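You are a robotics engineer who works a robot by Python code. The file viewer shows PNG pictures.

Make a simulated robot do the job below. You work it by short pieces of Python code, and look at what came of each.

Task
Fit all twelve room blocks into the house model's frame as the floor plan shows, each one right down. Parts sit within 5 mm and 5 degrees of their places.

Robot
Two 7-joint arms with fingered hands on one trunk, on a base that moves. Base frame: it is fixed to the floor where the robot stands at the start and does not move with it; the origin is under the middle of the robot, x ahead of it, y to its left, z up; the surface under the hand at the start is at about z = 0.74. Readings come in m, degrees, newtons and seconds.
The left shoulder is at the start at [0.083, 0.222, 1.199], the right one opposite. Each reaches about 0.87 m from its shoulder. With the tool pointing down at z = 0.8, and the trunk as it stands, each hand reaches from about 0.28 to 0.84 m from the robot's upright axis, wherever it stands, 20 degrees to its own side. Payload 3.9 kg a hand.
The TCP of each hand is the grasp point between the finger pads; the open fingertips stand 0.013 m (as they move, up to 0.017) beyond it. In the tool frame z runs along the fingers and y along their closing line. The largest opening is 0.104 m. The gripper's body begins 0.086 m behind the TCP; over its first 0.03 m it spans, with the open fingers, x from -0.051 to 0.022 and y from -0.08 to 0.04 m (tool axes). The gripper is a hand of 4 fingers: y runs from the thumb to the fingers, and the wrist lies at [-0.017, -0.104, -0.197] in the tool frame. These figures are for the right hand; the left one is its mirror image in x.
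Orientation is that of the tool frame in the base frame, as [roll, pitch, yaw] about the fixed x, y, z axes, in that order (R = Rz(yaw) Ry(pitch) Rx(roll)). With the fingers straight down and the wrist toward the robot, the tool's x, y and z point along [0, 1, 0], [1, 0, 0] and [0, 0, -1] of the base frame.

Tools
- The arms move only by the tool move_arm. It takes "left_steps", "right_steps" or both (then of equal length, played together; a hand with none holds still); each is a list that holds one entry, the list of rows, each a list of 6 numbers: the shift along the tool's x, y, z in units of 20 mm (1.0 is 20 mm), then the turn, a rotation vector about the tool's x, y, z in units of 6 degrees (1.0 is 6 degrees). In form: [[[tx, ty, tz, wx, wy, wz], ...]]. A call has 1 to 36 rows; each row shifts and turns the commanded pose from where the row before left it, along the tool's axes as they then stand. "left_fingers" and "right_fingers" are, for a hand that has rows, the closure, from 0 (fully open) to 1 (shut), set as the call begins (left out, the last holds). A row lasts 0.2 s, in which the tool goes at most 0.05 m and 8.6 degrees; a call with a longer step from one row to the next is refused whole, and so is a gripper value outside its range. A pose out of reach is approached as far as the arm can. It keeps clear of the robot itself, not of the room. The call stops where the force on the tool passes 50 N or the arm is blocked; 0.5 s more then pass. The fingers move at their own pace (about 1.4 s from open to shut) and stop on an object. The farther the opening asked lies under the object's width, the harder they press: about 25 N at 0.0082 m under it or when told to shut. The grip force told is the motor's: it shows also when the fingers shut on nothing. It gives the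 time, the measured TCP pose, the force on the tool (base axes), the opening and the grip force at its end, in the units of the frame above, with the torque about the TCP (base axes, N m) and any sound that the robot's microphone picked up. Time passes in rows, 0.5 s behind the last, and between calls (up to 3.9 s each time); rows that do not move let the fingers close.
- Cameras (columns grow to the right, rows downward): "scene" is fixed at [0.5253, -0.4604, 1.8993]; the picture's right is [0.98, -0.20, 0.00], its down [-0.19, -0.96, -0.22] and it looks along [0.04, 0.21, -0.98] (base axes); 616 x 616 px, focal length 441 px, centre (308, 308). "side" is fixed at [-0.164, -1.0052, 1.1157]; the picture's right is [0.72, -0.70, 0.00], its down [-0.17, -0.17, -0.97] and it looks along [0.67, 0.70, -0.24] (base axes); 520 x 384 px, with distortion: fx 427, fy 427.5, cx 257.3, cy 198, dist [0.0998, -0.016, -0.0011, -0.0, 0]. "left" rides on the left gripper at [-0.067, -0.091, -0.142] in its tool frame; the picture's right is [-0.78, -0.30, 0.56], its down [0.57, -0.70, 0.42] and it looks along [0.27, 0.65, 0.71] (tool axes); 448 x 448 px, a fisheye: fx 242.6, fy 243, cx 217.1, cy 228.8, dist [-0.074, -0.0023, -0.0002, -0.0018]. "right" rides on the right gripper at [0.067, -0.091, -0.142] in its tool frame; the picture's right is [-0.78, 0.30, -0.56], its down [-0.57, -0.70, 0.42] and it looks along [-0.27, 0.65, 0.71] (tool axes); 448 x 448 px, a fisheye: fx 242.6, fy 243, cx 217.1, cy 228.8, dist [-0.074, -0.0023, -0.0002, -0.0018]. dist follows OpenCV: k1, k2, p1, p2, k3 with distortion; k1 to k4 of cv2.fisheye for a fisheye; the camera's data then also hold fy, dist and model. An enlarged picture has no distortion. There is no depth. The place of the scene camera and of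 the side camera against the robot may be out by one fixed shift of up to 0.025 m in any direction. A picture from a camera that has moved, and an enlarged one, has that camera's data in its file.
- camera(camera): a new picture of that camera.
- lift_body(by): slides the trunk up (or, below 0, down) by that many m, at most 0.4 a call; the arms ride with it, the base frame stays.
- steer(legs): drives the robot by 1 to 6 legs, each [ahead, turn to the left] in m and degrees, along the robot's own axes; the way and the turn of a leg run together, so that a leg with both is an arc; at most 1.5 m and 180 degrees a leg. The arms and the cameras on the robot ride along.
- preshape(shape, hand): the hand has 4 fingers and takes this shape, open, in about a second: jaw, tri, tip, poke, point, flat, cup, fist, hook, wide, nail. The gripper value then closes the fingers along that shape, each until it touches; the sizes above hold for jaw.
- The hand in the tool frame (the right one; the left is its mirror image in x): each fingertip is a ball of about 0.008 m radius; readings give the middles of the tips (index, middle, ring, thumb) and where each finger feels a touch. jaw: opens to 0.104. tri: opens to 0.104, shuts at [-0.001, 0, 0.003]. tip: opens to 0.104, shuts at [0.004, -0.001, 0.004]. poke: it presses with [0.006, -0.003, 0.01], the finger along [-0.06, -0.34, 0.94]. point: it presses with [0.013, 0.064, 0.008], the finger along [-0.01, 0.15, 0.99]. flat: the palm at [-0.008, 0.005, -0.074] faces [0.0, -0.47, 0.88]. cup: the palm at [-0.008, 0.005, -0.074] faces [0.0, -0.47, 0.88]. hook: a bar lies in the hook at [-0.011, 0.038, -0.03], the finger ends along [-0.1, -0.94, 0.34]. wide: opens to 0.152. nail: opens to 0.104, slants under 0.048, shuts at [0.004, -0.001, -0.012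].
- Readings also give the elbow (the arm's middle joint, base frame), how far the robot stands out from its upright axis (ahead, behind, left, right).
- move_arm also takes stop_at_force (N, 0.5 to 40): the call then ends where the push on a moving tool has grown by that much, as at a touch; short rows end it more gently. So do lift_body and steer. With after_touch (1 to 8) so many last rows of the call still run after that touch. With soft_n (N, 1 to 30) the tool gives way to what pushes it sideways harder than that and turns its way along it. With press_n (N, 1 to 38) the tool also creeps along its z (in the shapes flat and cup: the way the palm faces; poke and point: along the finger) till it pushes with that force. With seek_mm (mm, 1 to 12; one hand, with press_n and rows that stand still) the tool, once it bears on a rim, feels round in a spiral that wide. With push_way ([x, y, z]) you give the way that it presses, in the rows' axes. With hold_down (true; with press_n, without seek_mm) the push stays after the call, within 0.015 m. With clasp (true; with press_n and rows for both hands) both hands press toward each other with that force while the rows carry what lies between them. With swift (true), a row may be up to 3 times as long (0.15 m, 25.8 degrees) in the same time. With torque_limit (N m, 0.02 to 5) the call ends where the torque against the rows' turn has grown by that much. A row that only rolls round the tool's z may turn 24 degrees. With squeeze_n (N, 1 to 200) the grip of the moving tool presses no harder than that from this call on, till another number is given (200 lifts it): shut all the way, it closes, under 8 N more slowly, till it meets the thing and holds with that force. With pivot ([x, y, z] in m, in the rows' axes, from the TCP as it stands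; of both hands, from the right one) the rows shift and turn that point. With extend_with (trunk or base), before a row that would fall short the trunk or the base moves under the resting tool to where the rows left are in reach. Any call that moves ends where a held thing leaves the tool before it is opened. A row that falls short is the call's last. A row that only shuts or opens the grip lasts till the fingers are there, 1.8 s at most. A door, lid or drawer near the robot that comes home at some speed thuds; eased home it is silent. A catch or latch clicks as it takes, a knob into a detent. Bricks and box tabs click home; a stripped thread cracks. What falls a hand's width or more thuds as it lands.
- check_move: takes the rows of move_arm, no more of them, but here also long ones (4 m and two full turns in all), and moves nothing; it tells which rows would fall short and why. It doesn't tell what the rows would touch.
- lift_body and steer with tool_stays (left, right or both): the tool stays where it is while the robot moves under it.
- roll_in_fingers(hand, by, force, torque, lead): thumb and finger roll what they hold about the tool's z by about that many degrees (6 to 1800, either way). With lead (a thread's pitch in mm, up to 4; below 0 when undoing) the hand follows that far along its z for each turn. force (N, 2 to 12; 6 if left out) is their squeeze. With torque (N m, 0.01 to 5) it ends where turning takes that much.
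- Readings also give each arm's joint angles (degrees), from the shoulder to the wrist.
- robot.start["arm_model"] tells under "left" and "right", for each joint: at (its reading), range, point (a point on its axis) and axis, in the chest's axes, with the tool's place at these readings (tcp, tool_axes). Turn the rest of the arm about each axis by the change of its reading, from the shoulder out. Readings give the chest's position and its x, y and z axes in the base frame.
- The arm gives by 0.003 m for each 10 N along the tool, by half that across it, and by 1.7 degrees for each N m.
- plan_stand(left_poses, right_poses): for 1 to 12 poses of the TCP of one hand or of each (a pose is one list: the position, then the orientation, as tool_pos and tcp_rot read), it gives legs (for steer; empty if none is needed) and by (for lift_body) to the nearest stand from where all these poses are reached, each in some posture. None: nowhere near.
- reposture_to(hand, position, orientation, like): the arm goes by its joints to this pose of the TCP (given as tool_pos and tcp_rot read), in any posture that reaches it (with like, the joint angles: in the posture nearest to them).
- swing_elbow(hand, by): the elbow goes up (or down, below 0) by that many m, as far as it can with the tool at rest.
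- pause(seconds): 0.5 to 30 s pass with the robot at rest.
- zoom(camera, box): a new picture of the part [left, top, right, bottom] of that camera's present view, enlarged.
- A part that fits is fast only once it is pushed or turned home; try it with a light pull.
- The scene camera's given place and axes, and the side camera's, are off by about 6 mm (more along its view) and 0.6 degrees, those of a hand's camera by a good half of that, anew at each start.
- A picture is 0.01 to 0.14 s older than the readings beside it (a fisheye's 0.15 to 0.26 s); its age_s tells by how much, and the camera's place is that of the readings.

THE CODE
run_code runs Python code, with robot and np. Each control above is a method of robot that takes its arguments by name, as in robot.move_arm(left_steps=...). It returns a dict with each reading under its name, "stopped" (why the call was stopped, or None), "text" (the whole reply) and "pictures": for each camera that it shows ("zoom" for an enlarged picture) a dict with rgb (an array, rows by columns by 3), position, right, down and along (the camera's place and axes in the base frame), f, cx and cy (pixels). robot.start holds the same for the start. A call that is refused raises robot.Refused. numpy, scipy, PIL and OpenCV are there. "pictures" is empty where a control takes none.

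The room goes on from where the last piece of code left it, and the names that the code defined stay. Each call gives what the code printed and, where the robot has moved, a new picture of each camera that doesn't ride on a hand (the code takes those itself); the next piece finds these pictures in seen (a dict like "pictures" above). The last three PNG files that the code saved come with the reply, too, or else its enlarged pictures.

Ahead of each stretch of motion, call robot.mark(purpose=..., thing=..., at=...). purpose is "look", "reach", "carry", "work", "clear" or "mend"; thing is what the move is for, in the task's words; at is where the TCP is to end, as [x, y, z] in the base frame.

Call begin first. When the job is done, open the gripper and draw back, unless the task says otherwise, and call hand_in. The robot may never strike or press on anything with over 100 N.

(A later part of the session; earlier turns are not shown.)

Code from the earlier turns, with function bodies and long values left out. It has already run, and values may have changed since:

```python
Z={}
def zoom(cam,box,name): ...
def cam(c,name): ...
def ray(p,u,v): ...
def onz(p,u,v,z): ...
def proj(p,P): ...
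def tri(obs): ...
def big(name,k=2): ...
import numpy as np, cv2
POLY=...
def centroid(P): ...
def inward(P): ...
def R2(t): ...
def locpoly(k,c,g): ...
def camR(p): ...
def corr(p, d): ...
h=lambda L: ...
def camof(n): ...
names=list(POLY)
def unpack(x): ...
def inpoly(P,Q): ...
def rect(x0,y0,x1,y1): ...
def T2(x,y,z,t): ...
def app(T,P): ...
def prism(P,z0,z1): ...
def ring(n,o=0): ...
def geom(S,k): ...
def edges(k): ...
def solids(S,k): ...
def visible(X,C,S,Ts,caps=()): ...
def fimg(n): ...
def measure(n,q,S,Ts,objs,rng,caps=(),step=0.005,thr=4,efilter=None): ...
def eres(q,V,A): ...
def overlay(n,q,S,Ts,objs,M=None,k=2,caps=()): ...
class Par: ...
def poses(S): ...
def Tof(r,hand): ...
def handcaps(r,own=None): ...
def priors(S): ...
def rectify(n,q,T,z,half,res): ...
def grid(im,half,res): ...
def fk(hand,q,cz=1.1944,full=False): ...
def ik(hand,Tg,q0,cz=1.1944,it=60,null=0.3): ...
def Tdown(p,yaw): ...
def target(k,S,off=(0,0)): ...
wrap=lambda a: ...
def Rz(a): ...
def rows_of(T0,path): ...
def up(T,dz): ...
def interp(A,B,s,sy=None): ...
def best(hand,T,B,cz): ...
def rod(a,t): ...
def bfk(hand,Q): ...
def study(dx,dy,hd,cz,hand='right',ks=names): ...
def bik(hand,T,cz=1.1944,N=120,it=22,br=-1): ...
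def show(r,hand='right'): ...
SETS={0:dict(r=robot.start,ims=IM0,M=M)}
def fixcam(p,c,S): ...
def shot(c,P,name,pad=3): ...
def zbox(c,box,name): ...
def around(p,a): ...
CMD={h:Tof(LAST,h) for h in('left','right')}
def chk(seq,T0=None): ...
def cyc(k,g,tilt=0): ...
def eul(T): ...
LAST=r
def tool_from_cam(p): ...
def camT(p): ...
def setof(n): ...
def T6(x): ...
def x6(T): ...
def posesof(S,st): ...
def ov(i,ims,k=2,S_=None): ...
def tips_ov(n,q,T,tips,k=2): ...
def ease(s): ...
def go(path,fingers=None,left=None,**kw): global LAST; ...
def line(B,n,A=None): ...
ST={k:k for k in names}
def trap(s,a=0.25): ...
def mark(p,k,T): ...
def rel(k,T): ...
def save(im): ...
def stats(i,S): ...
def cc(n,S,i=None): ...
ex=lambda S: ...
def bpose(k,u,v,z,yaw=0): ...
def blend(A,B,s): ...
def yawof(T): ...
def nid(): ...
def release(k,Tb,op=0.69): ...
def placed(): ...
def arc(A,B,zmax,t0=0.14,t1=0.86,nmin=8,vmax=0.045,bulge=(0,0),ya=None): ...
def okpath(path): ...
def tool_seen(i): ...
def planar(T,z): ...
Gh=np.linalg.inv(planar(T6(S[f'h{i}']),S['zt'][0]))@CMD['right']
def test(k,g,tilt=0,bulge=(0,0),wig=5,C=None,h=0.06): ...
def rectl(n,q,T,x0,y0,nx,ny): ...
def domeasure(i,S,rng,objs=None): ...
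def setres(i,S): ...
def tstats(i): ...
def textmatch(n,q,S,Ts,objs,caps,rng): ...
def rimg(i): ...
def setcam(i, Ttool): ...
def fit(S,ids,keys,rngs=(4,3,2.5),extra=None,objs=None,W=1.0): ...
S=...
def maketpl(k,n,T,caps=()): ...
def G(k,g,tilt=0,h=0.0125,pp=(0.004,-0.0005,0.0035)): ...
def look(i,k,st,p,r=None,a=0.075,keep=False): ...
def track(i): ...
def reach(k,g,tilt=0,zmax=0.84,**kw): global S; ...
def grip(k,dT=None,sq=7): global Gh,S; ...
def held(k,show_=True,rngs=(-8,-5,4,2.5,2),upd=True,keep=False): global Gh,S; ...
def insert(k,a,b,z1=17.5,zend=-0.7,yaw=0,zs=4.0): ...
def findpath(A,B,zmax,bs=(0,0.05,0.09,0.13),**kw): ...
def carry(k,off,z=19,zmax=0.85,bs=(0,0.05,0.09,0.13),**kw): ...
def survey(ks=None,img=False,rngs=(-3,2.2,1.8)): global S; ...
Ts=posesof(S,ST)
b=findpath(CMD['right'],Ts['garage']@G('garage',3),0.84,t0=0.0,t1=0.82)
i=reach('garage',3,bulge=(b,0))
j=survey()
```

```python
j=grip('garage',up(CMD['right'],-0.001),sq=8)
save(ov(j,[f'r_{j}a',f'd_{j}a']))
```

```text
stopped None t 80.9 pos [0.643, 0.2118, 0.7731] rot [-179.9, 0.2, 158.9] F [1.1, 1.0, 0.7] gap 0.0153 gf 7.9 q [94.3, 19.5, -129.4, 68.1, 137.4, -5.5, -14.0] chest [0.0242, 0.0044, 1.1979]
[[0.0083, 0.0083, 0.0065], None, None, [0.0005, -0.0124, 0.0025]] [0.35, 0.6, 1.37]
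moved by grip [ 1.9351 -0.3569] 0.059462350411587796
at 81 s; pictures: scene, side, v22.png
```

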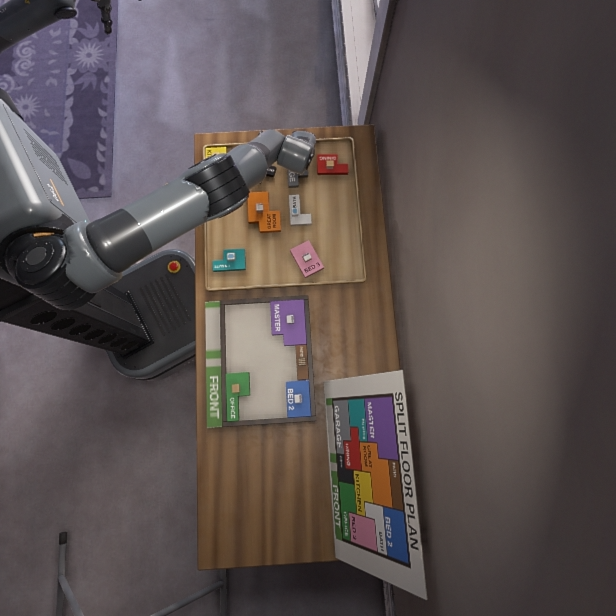

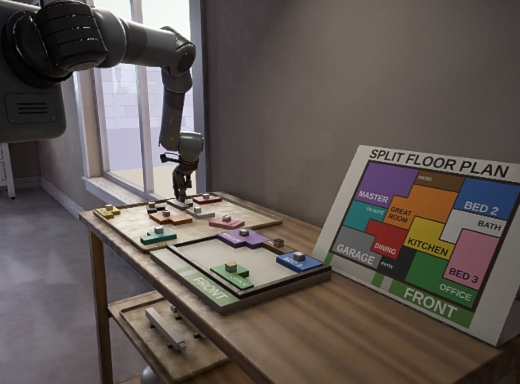

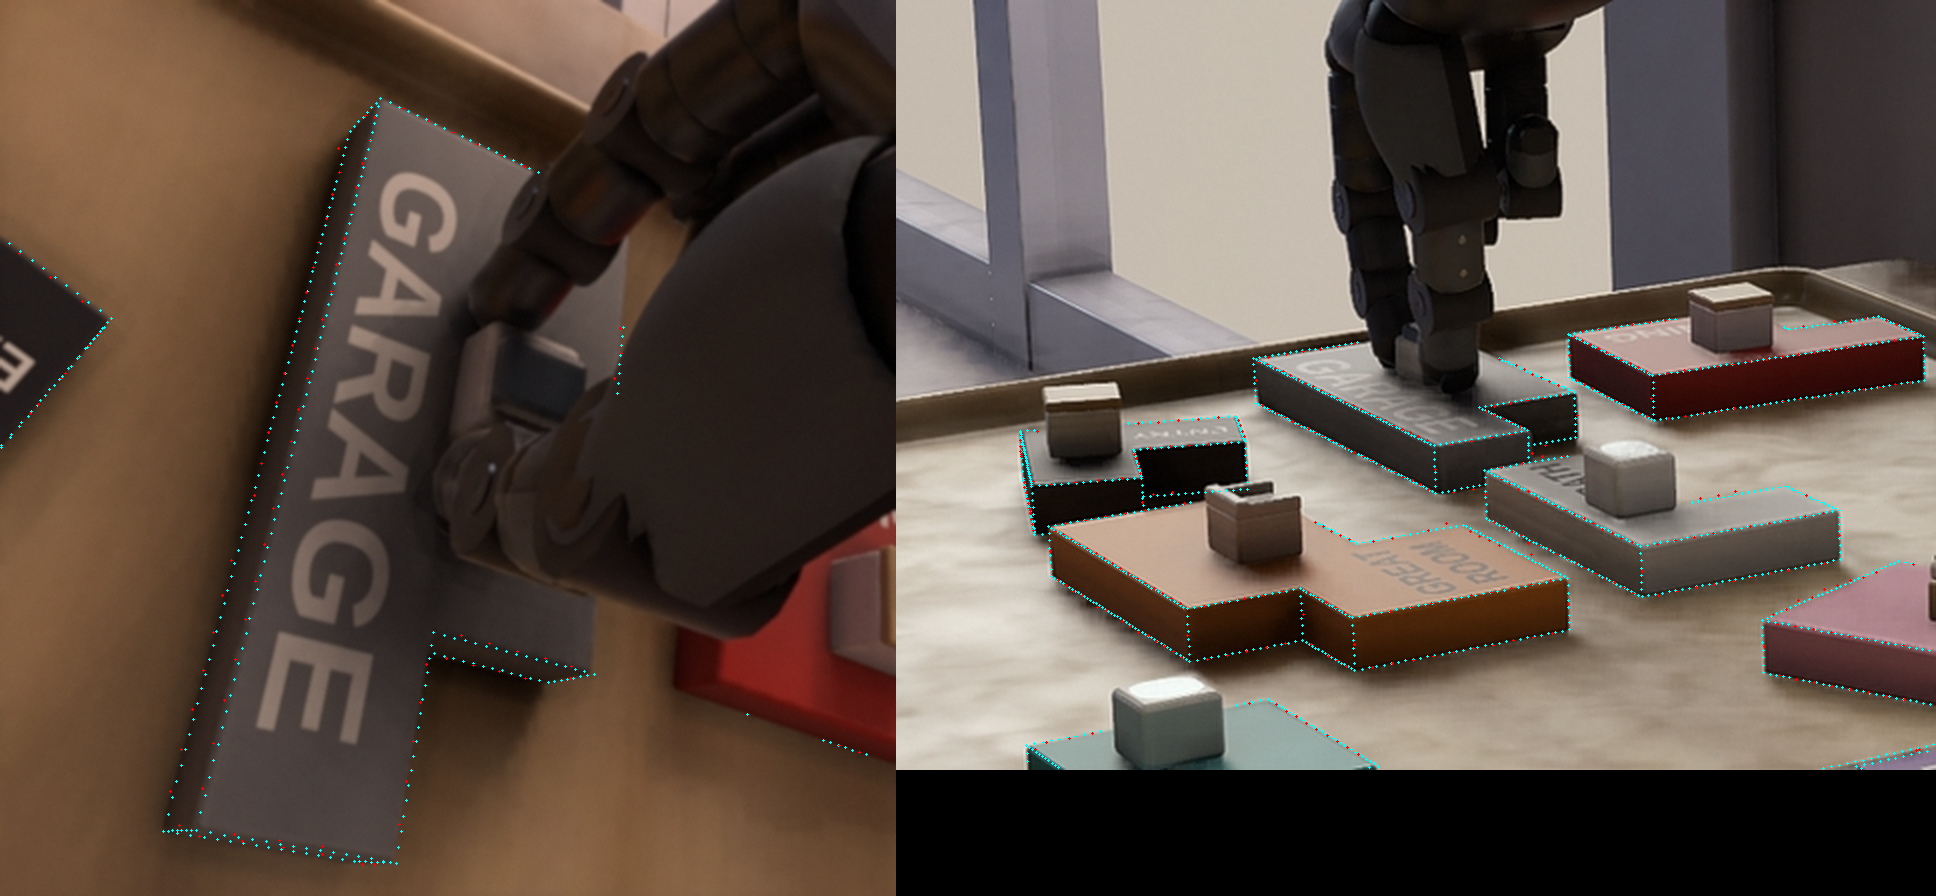

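```python
G.__defaults__=(0,0.0125,(0.004,-0.0015,0.0035))
i=carry('garage',(1,1),z=20)
```

```text
bulge 0
stopped None t 88.2 pos [0.3972, -0.2213, 0.8083] rot [-180.0, 0.2, 158.3] F [0.8, -0.1, 0.3] gap 0.0149 gf 7.9 q [-54.4, 60.0, 15.0, 139.0, 77.6, -46.1, -42.7] chest [0.0243, 0.0043, 1.196]
23
tool error (tool axes) [-1.1 -0.6 -1.9] [ 0.09 -0.15 -0.46]
expected [ 1.  1. 20.  0.  0. -0.] 
measured [ 4.77  4.29 23.48  1.75 -0.96  1.6 ]
{'d_30a': (19, 0.29), 'r_30a': (68, 0.46), 'r_30c': (31, 0.25), 'r_30d': (14, 0.26), 'r_30e': (39, 0.4), 'r_30f': (15, 0.49)}
{'s_30a': {'master': (31, [-0.0, 0.1])}, 'r_30a': {'master': (4, [-0.2, -0.0]), 'garage': (38, [-0.1, 0.0])}, 'r_30c': {'garage': (2, [0.2, 0.0])}, 'r_30d': {'great': (10, [-0.2, -0.1]), 'ensuite': (16, [0.0, -0.0])}, 'r_30e': {'garage': (14, [-0.0, 0.0])}, 'r_30f': {'master': (4, [-0.0, 0.1]), 'patio': (9, [-0.1, 0.0])}}
at 88 s; pictures: scene, side, v23.png
```

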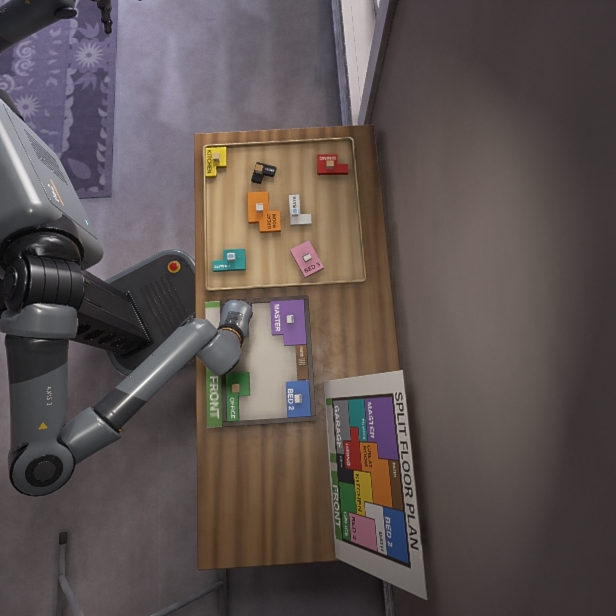

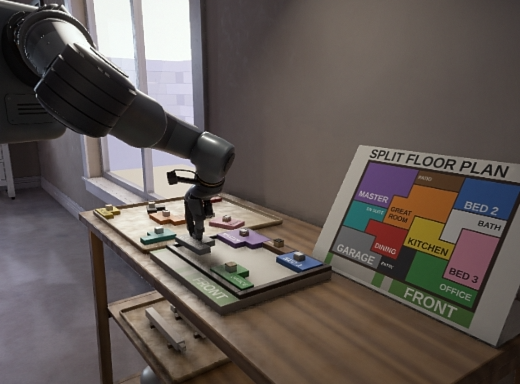

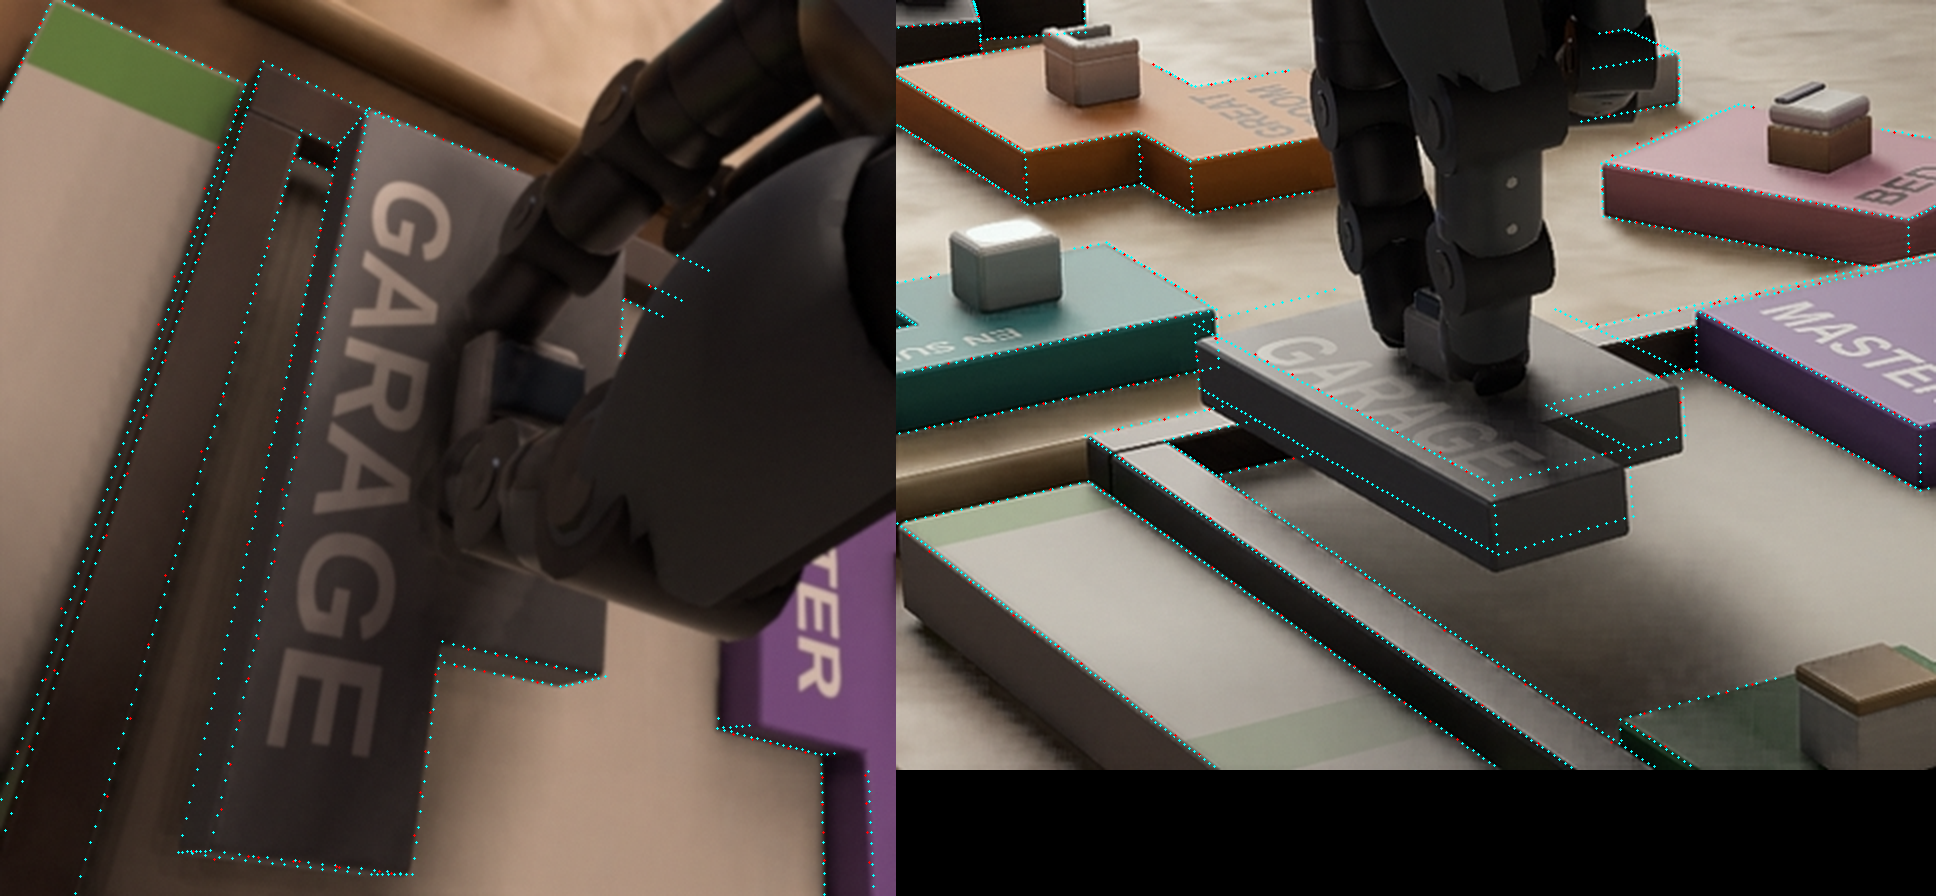

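```python
a=Z['r_30a'];n=zbox('right',[120,195,280,355],'tmp');b=Z[n]
print(a['position'],b['position'],a['age_s'],b['age_s'],np.abs(a['rgb'].astype(float)-b['rgb']).mean())
g1=cv2.cvtColor(a['rgb'],cv2.COLOR_RGB2GRAY).astype(np.float32);g2=cv2.cvtColor(b['rgb'],cv2.COLOR_RGB2GRAY).astype(np.float32)
print(cv2.phaseCorrelate(g1[:120,:140],g2[:120,:140]))
print(Z['d_30a']['age_s'],Z['s_30a']['age_s'])
i=held('garage',upd=False)
```

```text
[ 0.3013 -0.2815  0.949 ] [ 0.3013 -0.2815  0.949 ] 0.231 0.231 3.7261904761904763
((-0.02270981405622763, 0.02744832532844299), 0.9637166617093262)
0.023 0.03
tool error (tool axes) [-1.1 -0.6 -1.9] [ 0.09 -0.15 -0.46]
expected [ 4.77  4.29 23.48  1.75 -0.96  1.6 ] 
measured [ 4.77  4.29 23.49  1.8  -0.97  1.6 ]
{'d_31a': (18, 0.35), 'r_31a': (69, 0.49), 'r_31c': (32, 0.24), 'r_31d': (14, 0.25), 'r_31e': (38, 0.43), 'r_31f': (15, 0.47)}
{'s_31a': {'master': (31, [-0.0, 0.0])}, 'r_31a': {'master': (4, [-0.2, -0.0]), 'garage': (38, [-0.1, 0.0])}, 'r_31c': {'garage': (2, [0.2, 0.1])}, 'r_31d': {'great': (11, [-0.2, -0.0]), 'ensuite': (16, [0.0, -0.0])}, 'r_31e': {'garage': (14, [-0.0, 0.0])}, 'r_31f': {'master': (4, [-0.0, 0.1]), 'patio': (9, [-0.1, 0.0])}}
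at 88 s; pictures: v24.png
```

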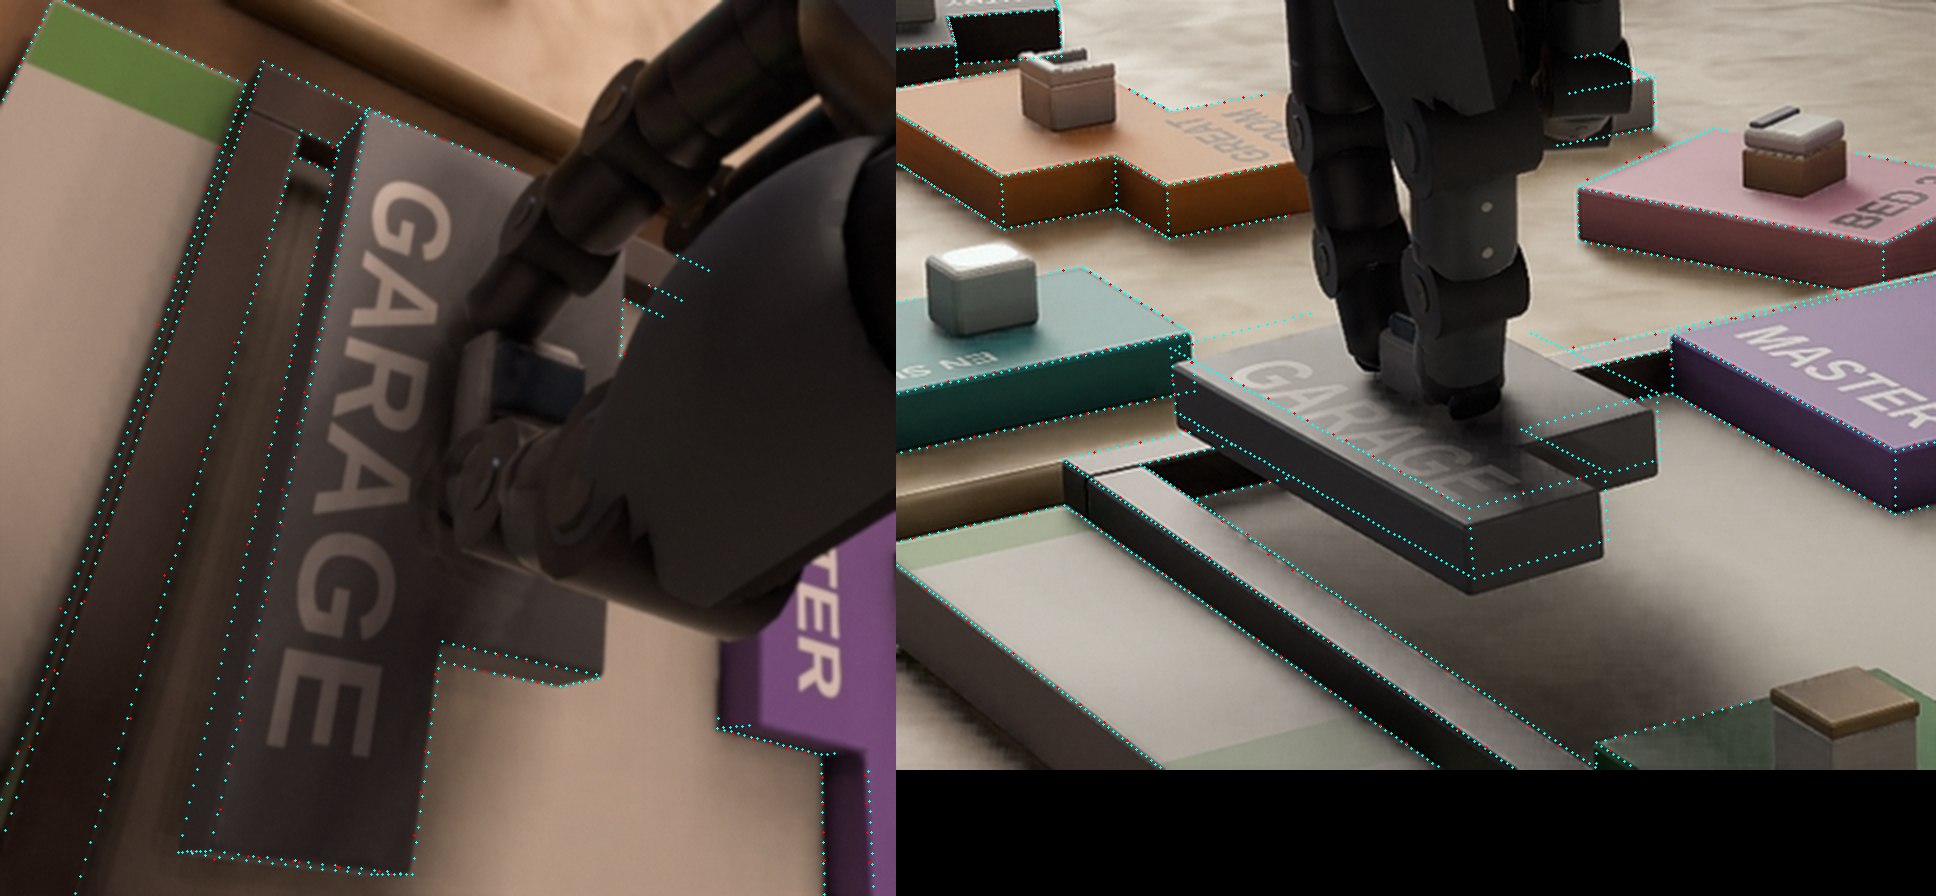

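```python
r=robot.pause(seconds=0.5);LAST=r;show(r)
Gh=np.linalg.inv(bpose('garage',4,3.5,20.3,1.5))@CMD['right']
i=held('garage')
```

```text
stopped None t 88.7 pos [0.3972, -0.2211, 0.8086] rot [179.9, 0.2, 158.3] F [0.1, -0.8, -0.3] gap 0.0149 gf 7.7 q [-54.4, 60.0, 15.0, 139.0, 77.6, -46.1, -42.7] chest [0.0243, 0.0043, 1.196]
tool error (tool axes) [-1.  -0.5  1.1] [ 0.08 -0.15 -0.09]
expected [ 4.   3.5 20.3  0.   0.   1.5] 
measured [ 4.63  4.17 20.46  1.58 -0.94  1.24]
{'d_32a': (80, 0.38), 'r_32a': (66, 0.49), 'r_32c': (27, 0.26), 'r_32d': (14, 0.21), 'r_32e': (34, 0.43), 'r_32f': (15, 0.45)}
{'s_32a': {'master': (31, [-0.0, 0.0])}, 'r_32a': {'master': (3, [-0.2, 0.0]), 'garage': (38, [-0.1, 0.0])}, 'r_32c': {'garage': (2, [0.1, -0.0])}, 'r_32d': {'great': (10, [-0.2, -0.1]), 'ensuite': (16, [0.0, 0.0])}, 'r_32e': {'garage': (14, [-0.0, 0.0])}, 'r_32f': {'master': (3, [-0.1, 0.1]), 'patio': (9, [-0.2, 0.1])}}
at 89 s; pictures: scene, side, v25.png
```

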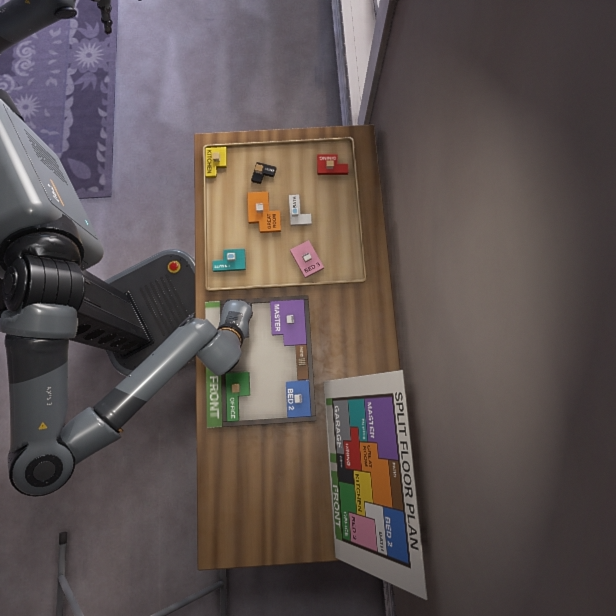

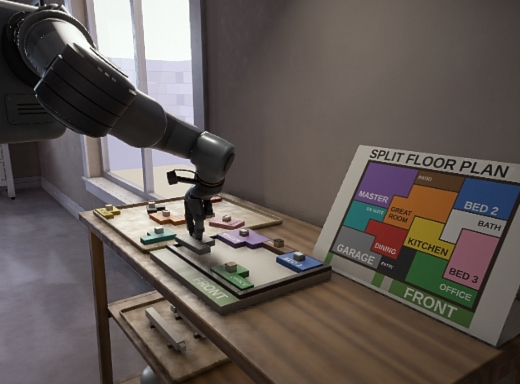

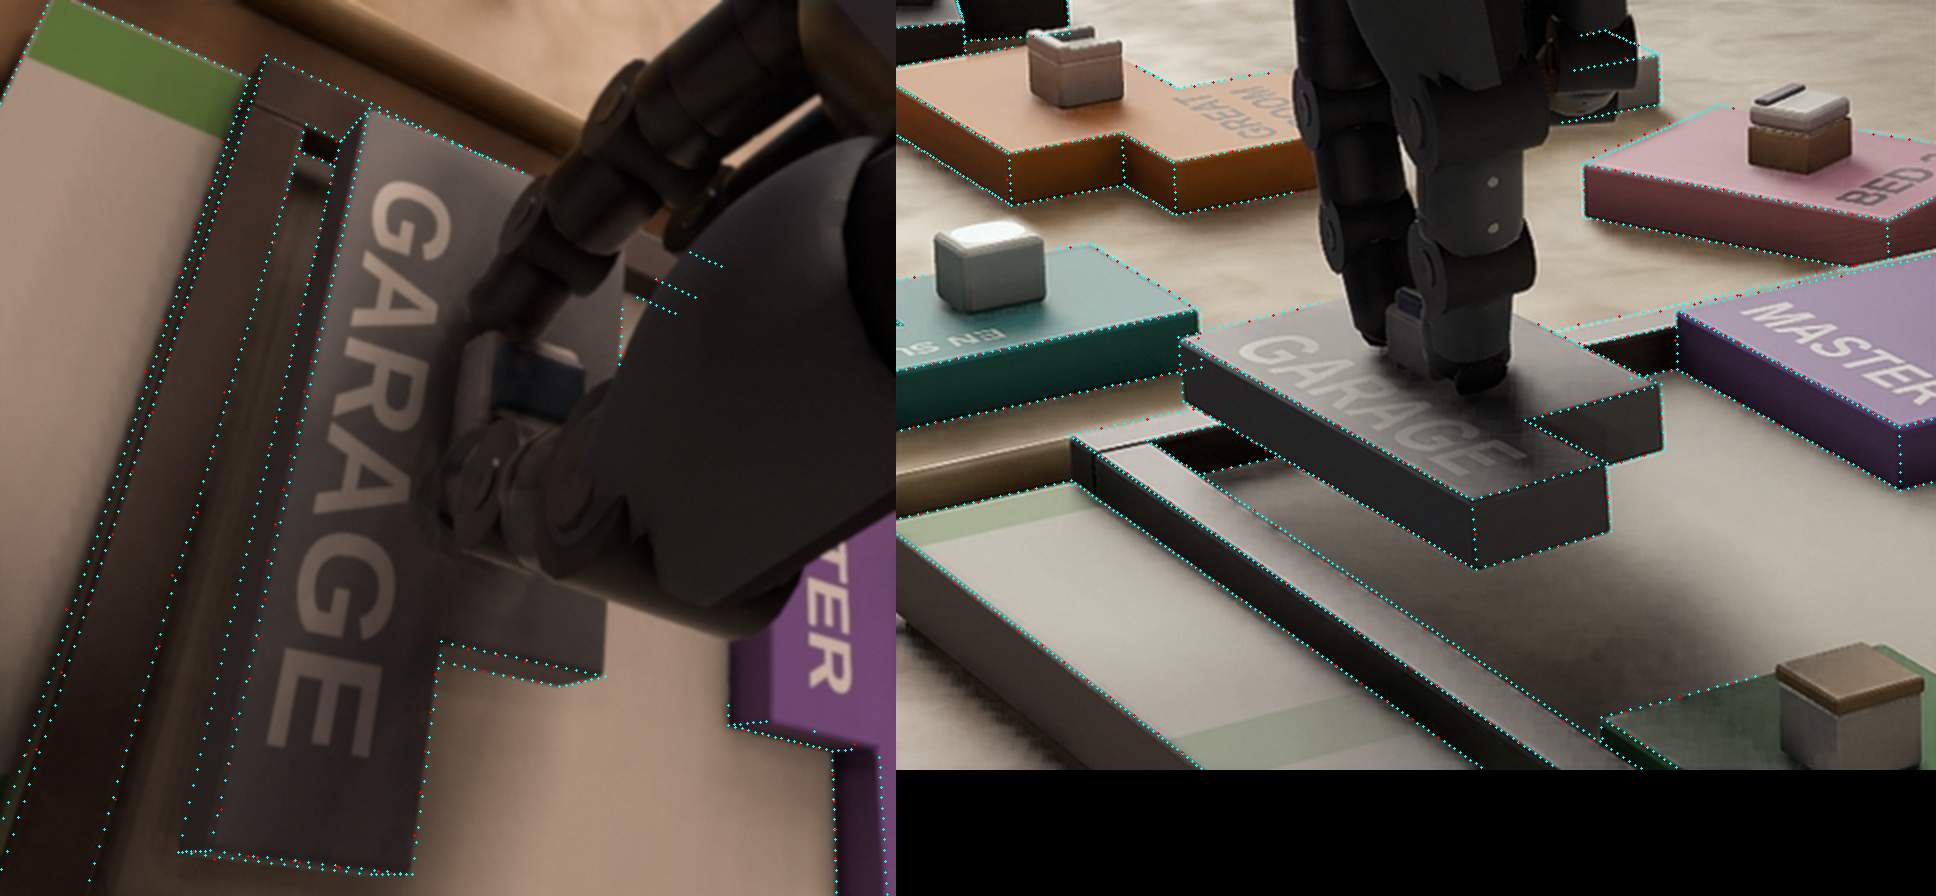

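```python
def insert(k,a,b,z1=17.5,zend=-0.6,yaw=0,zs=4.0):
    a=np.array(a,float);b=np.array(b,float)
    P1=bpose(k,*a,z1,yaw)@Gh
    L=[(0,z1-1.5),(0,z1-5),(0,8),(0.0,zs),(0.5,2),(1,0.8),(1,0),(1,zend),(1,zend)] if np.linalg.norm(a-b)>0.5 else [(0,z1-1.5),(0,z1-5),(0,8),(0,4),(0.5,1),(1,zend),(1,zend)]
    path=[blend(CMD['right'],P1,0.6),P1]+[bpose(k,*(a+(b-a)*s),z,yaw)@Gh for s,z in L]
    assert okpath(path)
    r=go(path,stop_at_force=4.5)
    return held(k,rngs=(-3,2.2,1.8),keep=True)
def reach(k,g,tilt=0,zmax=0.84,bs=(0,0.05,0.09,0.13),**kw):
    global S
    Ts=posesof(S,ST);A=Ts[k]@G(k,g,tilt);b=findpath(CMD['right'],A,zmax,bs=bs,t0=0.0,t1=0.82,**kw)
    path=arc(CMD['right'],A,zmax,t0=0.0,t1=0.82,bulge=(b,0),**kw);path=(path+[A])[:36]
    mark('reach',k,A);go(path,fingers=0.66);print(len(path),'cmd',A[:3,3],LAST.get('right_touch'))
    i=nid();look(i,k,ST,Ts[k][:3,3]);S=fit(S,[i],[f'nr{i}'],rngs=(-3,2.5));track(i)
    return i
def grip(k,dT=None,sq=7):
    global S,Gh
    Ts=posesof(S,ST);C=CMD['right'] if dT is None else dT
    go([C] if dT is None else [C,C,C,C],fingers=1.0,squeeze_n=sq);print(LAST.get('right_touch'),LAST.get('right_mean force'))
    i=nid();st=dict(ST);st[k]=f'h{i}';S[f'h{i}']=S[k].copy();look(i,k,st,Ts[k][:3,3],keep=True)
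    S=fit(S,[i],[f'nr{i}',f'h{i}'],rngs=(-4,-3,2.5));T=posesof(S,st)[k];track(i)
    d=x6(np.linalg.inv(Ts[k])@T);print('moved by grip',d[:2]*1000,np.degrees(d[5]))
    C=CMD['right'].copy();C[:2,3]=tool_seen(i)[:2,3]
    Gh=np.linalg.inv(T)@C;return i
def carry(k,off,z=19,zmax=0.85,bs=(0,0.05,0.09,0.13),**kw):
    B=bpose(k,off[0],off[1],z)@Gh;kw={**dict(t0=0.13,t1=0.88),**kw};b=findpath(CMD['right'],B,zmax,bs=bs,**kw)
    path=arc(CMD['right'],B,zmax,bulge=(b,0),**kw)
    assert okpath(path[:34]+[path[-1],up(B,-0.02)])
    path=(path+[B,B])[:36]
    mark('carry',k,target(k,S)@Gh);go(path);print(len(path))
    return held(k)
i=insert('garage',(1.3,1.3),(-1.2,-1.2),z1=16)
```

```text
stopped None t 91.0 pos [0.3938, -0.2158, 0.7873] rot [179.5, -1.6, 157.3] F [1.9, -2.8, 1.1] gap 0.0148 gf 7.8 q [-52.0, 59.5, 10.1, 136.7, 76.0, -44.6, -41.9] chest [0.0244, 0.004, 1.196]
tool error (tool axes) [-1.3 -0.7  0.4] [ 0.15 -0.18 -0.17]
expected [-1.2 -1.2 -0.6  0.   0.   0. ] 
measured [-0.65 -0.68  0.37  0.38 -0.19  0.02]
{'d_33a': (55, 0.33), 'r_33a': (48, 1.03), 'r_33c': (13, 2.28), 'r_33d': (11, 0.3), 'r_33e': (24, 0.83), 'r_33f': (15, 0.59)}
{'s_33a': {'master': (31, [-0.0, 0.1])}, 'r_33a': {'garage': (38, [-0.1, -0.0])}, 'r_33c': {'garage': (2, [0.0, -0.1])}, 'r_33d': {'ensuite': (16, [-0.1, -0.0])}, 'r_33e': {'garage': (14, [-0.0, -0.0])}, 'r_33f': {'master': (3, [-0.1, -0.0]), 'patio': (9, [-0.2, 0.1])}}
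at 91 s; pictures: scene, side, v26.png
```

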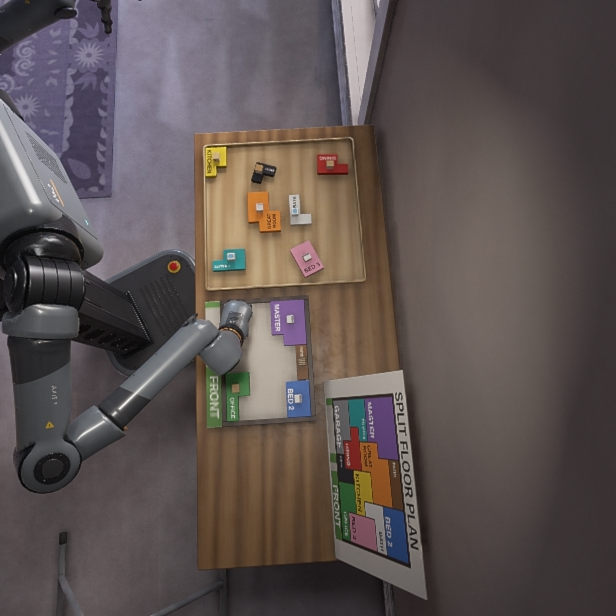

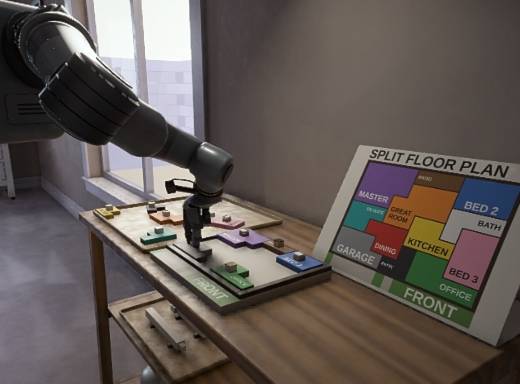

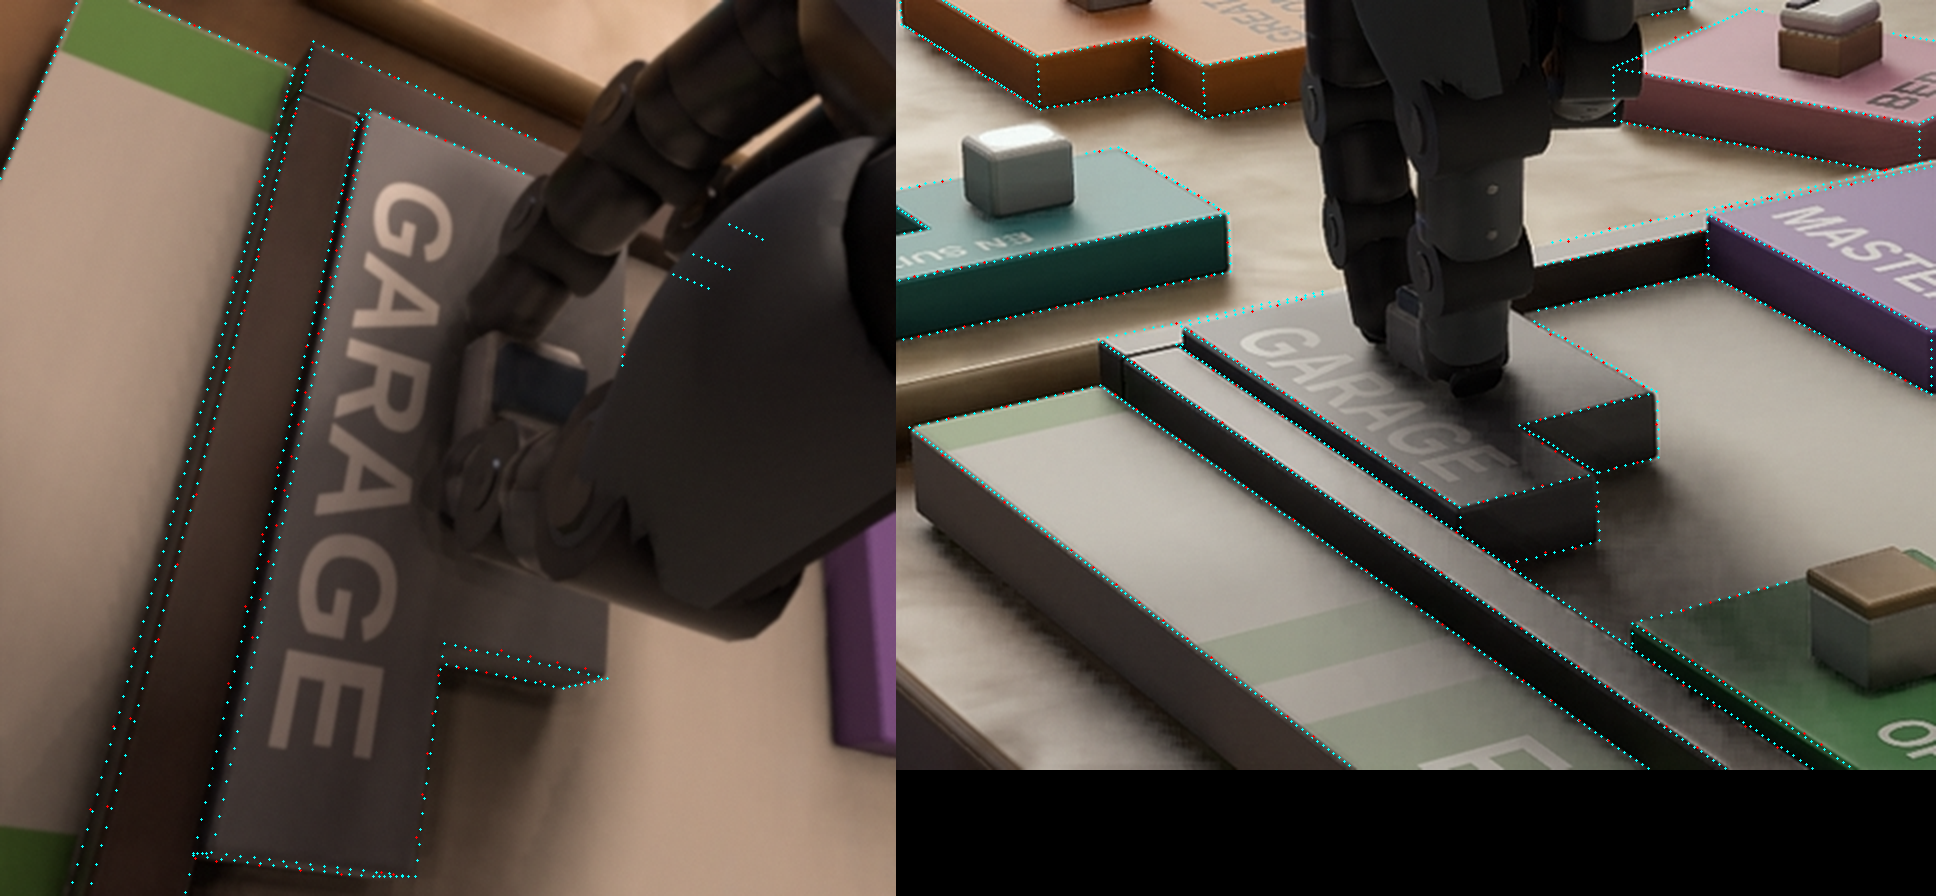

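```python
release('garage',T6(S[f'h{i}']))
test('entry',0);test('entry',0,bulge=(0.05,0))
i=reach('entry',0)
j=survey()
save(ov(i,[f'r_{i}a',f'd_{i}a']))
```

```text
stopped None t 93.0 pos [0.3919, -0.2149, 0.8172] rot [179.7, -1.5, 157.2] F [0.0, -0.2, -0.3] gap 0.0359 gf 0.2 q [-55.1, 59.6, 16.3, 140.6, 78.5, -47.1, -40.4] chest [0.024, 0.0045, 1.196]
entry 0 0 (0, 0) 139 247 [6, 7, 8, 15, 16, 17, 18] every row is in reach
entry 0 0 (0.05, 0) 139 247 [6, 7, 8, 15, 16, 17, 18] every row is in reach
bulge 0
stopped None t 97.7 pos [0.5328, 0.2076, 0.7729] rot [180.0, 0.3, 138.9] F [-0.6, -0.5, -1.4] gap 0.0376 gf 0.2 q [30.8, 23.9, -58.4, 95.3, 16.1, -59.5, 38.5] chest [0.0244, 0.0046, 1.1955]
20 cmd [0.5335 0.2069 0.774 ] None
tool error (tool axes) [ 2.3 -1.4 -0. ] [-0.09 -0.24 -0.41]
frame change mm/deg [0.01 0.01 0.04] 0.003
   master [-0.87  1.26 -0.06] label pts 62
   patio [-0.74  1.19 -0.39] label pts 36
   bed2 [1.3  1.03 0.09] label pts 40
   garage [-0.73 -0.43  0.01] label pts 95
   office [ 0.74 -0.37 -0.02] label pts 42
at 98 s; pictures: scene, side, v27.png
```

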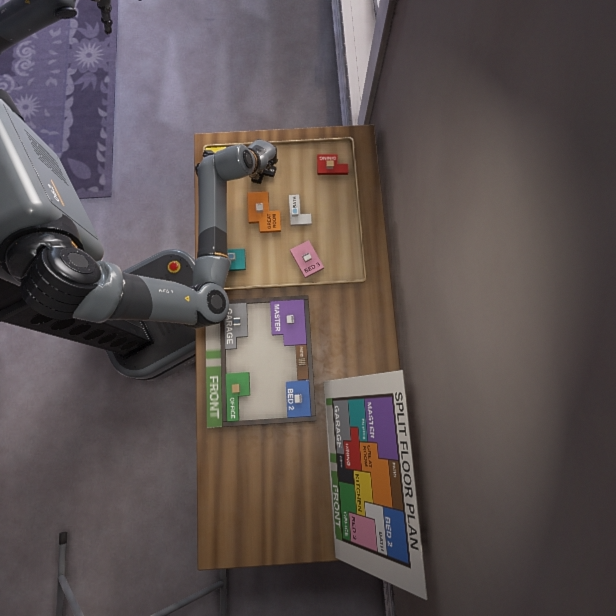

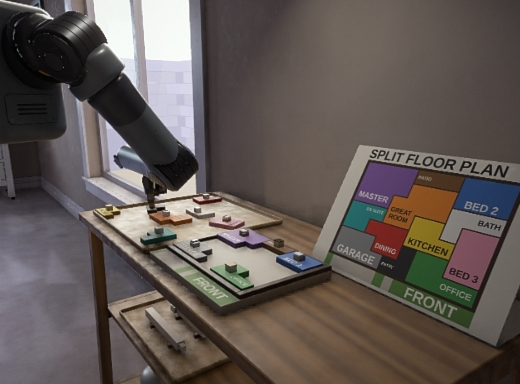

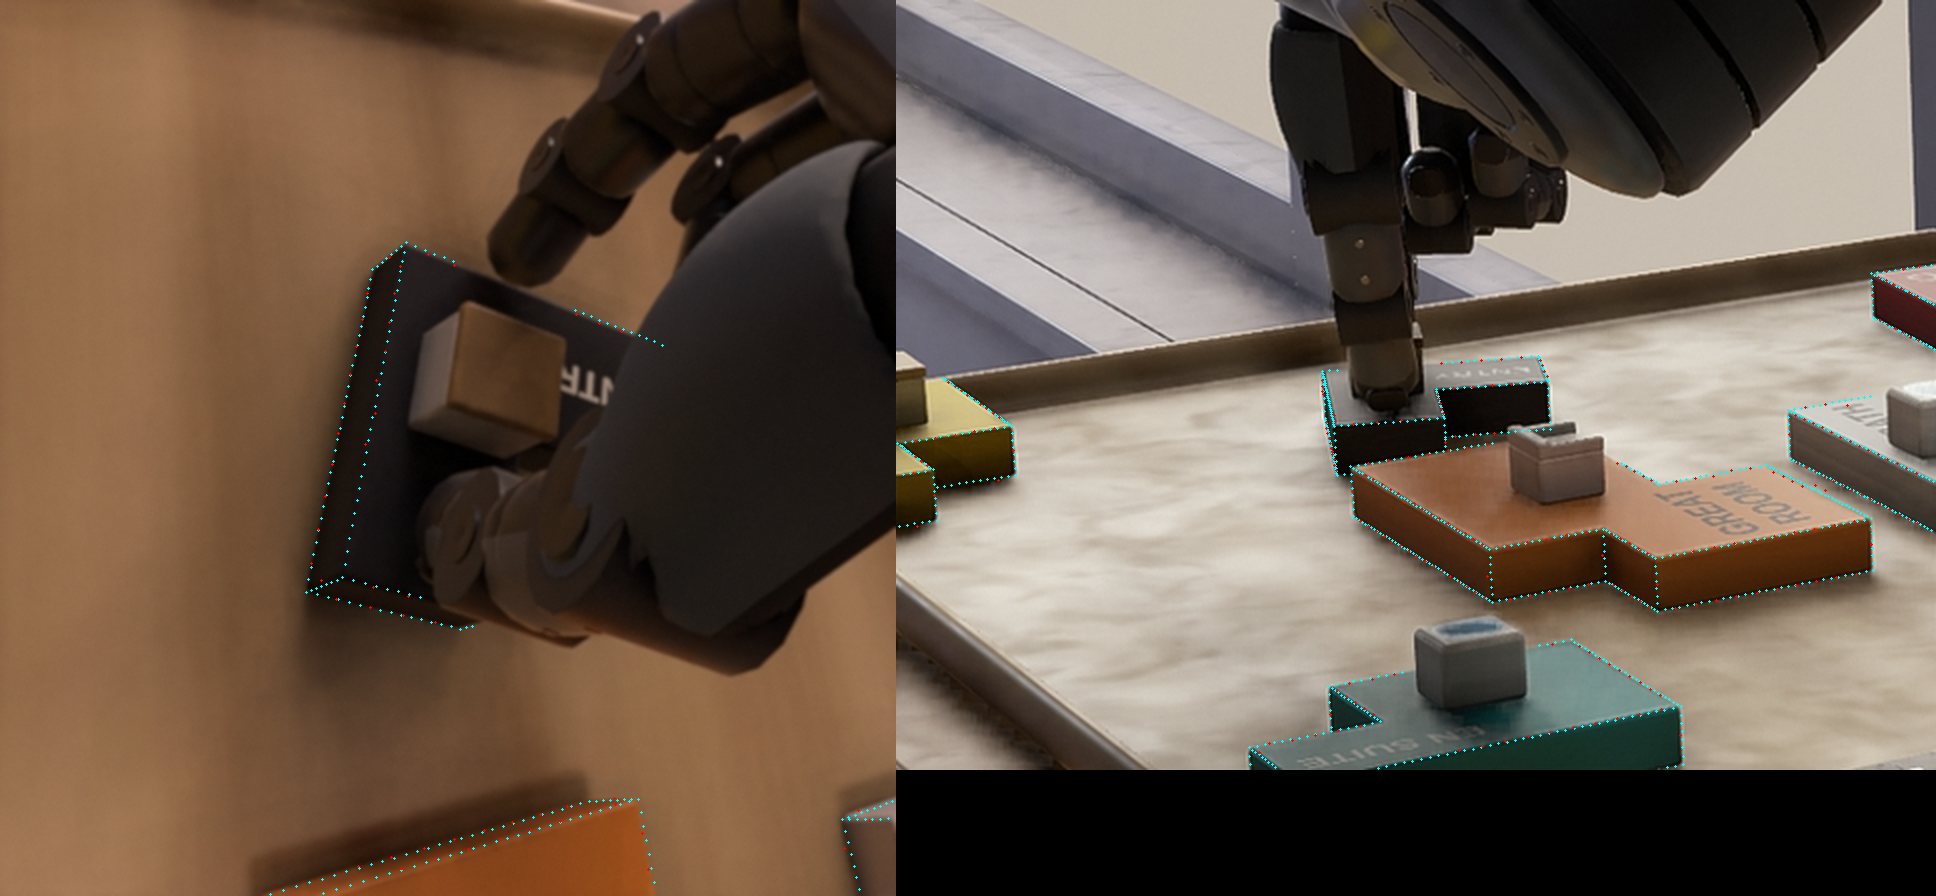

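```python
s=SETS[j];Ts=posesof(S,s['st'])
for k in['bed2','office','master','garage','patio']:
    out={}
    for n in s['ims']:
        if n[0]!='s': continue
        q=cc(n,S);D=measure(n,q,S,Ts,[k],2.5,handcaps(s['r']),step=0.003,efilter=lambda k,a,b:a<len(POLY[k]) and b<len(POLY[k]))
        if k not in D: continue
        A=D[k];X=app(np.linalg.inv(Ts[k]),onz(q,A[:,7],A[:,8],Ts[k][2,3]-0.0005))[:,:2];P=locpoly(k,0.03,0)
        for a,x in zip(A[:,0].astype(int),X):
            d=P[(a+1)%len(P)]-P[a];d/=np.linalg.norm(d);out.setdefault(a,[]).append((x-P[a])@[-d[1],d[0]]*1000)
    print(k,{(POLY[k][a],POLY[k][(a+1)%len(POLY[k])]):round(float(np.median(v)),2) for a,v in sorted(out.items())})
grip('entry',sq=6)
i=carry('entry',(0,1),z=19.5)
```

```text
bed2 {((7, 5), (10, 5)): 0.45, ((10, 5), (10, 7)): 0.81, ((10, 7), (7, 7)): 0.4, ((7, 7), (7, 5)): 0.27}
office {((6, 0), (10, 0)): 0.87, ((10, 0), (10, 1)): 0.34, ((10, 1), (8, 1)): 0.36, ((8, 1), (8, 2)): 0.98, ((8, 2), (6, 2)): 0.69, ((6, 2), (6, 0)): 0.52}
master {((0, 4), (3, 4)): 0.27, ((3, 4), (3, 5)): 0.63, ((3, 5), (4, 5)): 0.34, ((4, 5), (4, 7)): 0.59, ((4, 7), (0, 7)): 0.55, ((0, 7), (0, 4)): 0.78}
garage {((0, 0), (4, 0)): 0.57, ((4, 0), (4, 1)): 0.71, ((4, 1), (3, 1)): 0.68, ((3, 1), (3, 2)): 0.7, ((3, 2), (0, 2)): 0.64, ((0, 2), (0, 0)): 0.35}
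patio {((4, 6), (7, 6)): 0.44, ((7, 6), (7, 7)): 0.68, ((7, 7), (4, 7)): 0.56, ((4, 7), (4, 6)): 0.78}
stopped None t 99.6 pos [0.5328, 0.2077, 0.7727] rot [180.0, 0.3, 138.9] F [0.5, 0.0, -1.0] gap 0.0172 gf 5.7 q [30.8, 23.9, -58.4, 95.2, 16.1, -59.4, 38.5] chest [0.0243, 0.0045, 1.1955]
[[0.0063, 0.008, 0.0044], None, None, [0.0005, -0.01, 0.0016]] [0.12, -0.11, -0.11]
tool error (tool axes) [ 2.4 -1.   1.7] [-0.21 -0.19 -0.44]
moved by grip [-0.2923 -0.6438] 1.7700728357682725
bulge 0
stopped None t 105.3 pos [0.3743, -0.3238, 0.8083] rot [179.9, -0.1, -114.3] F [0.4, 0.2, 0.0] gap 0.0171 gf 6.2 q [-13.6, 108.5, -27.3, 121.0, 123.7, -66.7, -133.2] chest [0.0243, 0.0033, 1.1973]
28
tool error (tool axes) [ 0.2 -1.8  1.1] [-0.3   0.11 -0.17]
expected [ 0.   1.  19.5  0.   0.   0. ] 
measured [ 1.12  2.57 20.19  0.34 -2.36 -0.08]
{'d_37a': (48, 0.28), 'r_37a': (32, 0.43), 'r_37e': (16, 0.55), 'r_37f': (6, 0.65)}
{'s_37a': {'master': (22, [-0.1, -0.0]), 'garage': (23, [0.1, -0.0]), 'office': (10, [0.2, -0.1])}, 'r_37a': {'frame': (24, [-0.1, -0.0])}, 'r_37c': {'frame': (28, [-0.0, -0.0]), 'office': (21, [0.1, 0.2])}, 'r_37d': {'frame': (21, [-0.1, -0.1])}, 'r_37f': {'master': (31, [-0.1, -0.0])}}
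at 105 s; pictures: scene, side, v28.png
```

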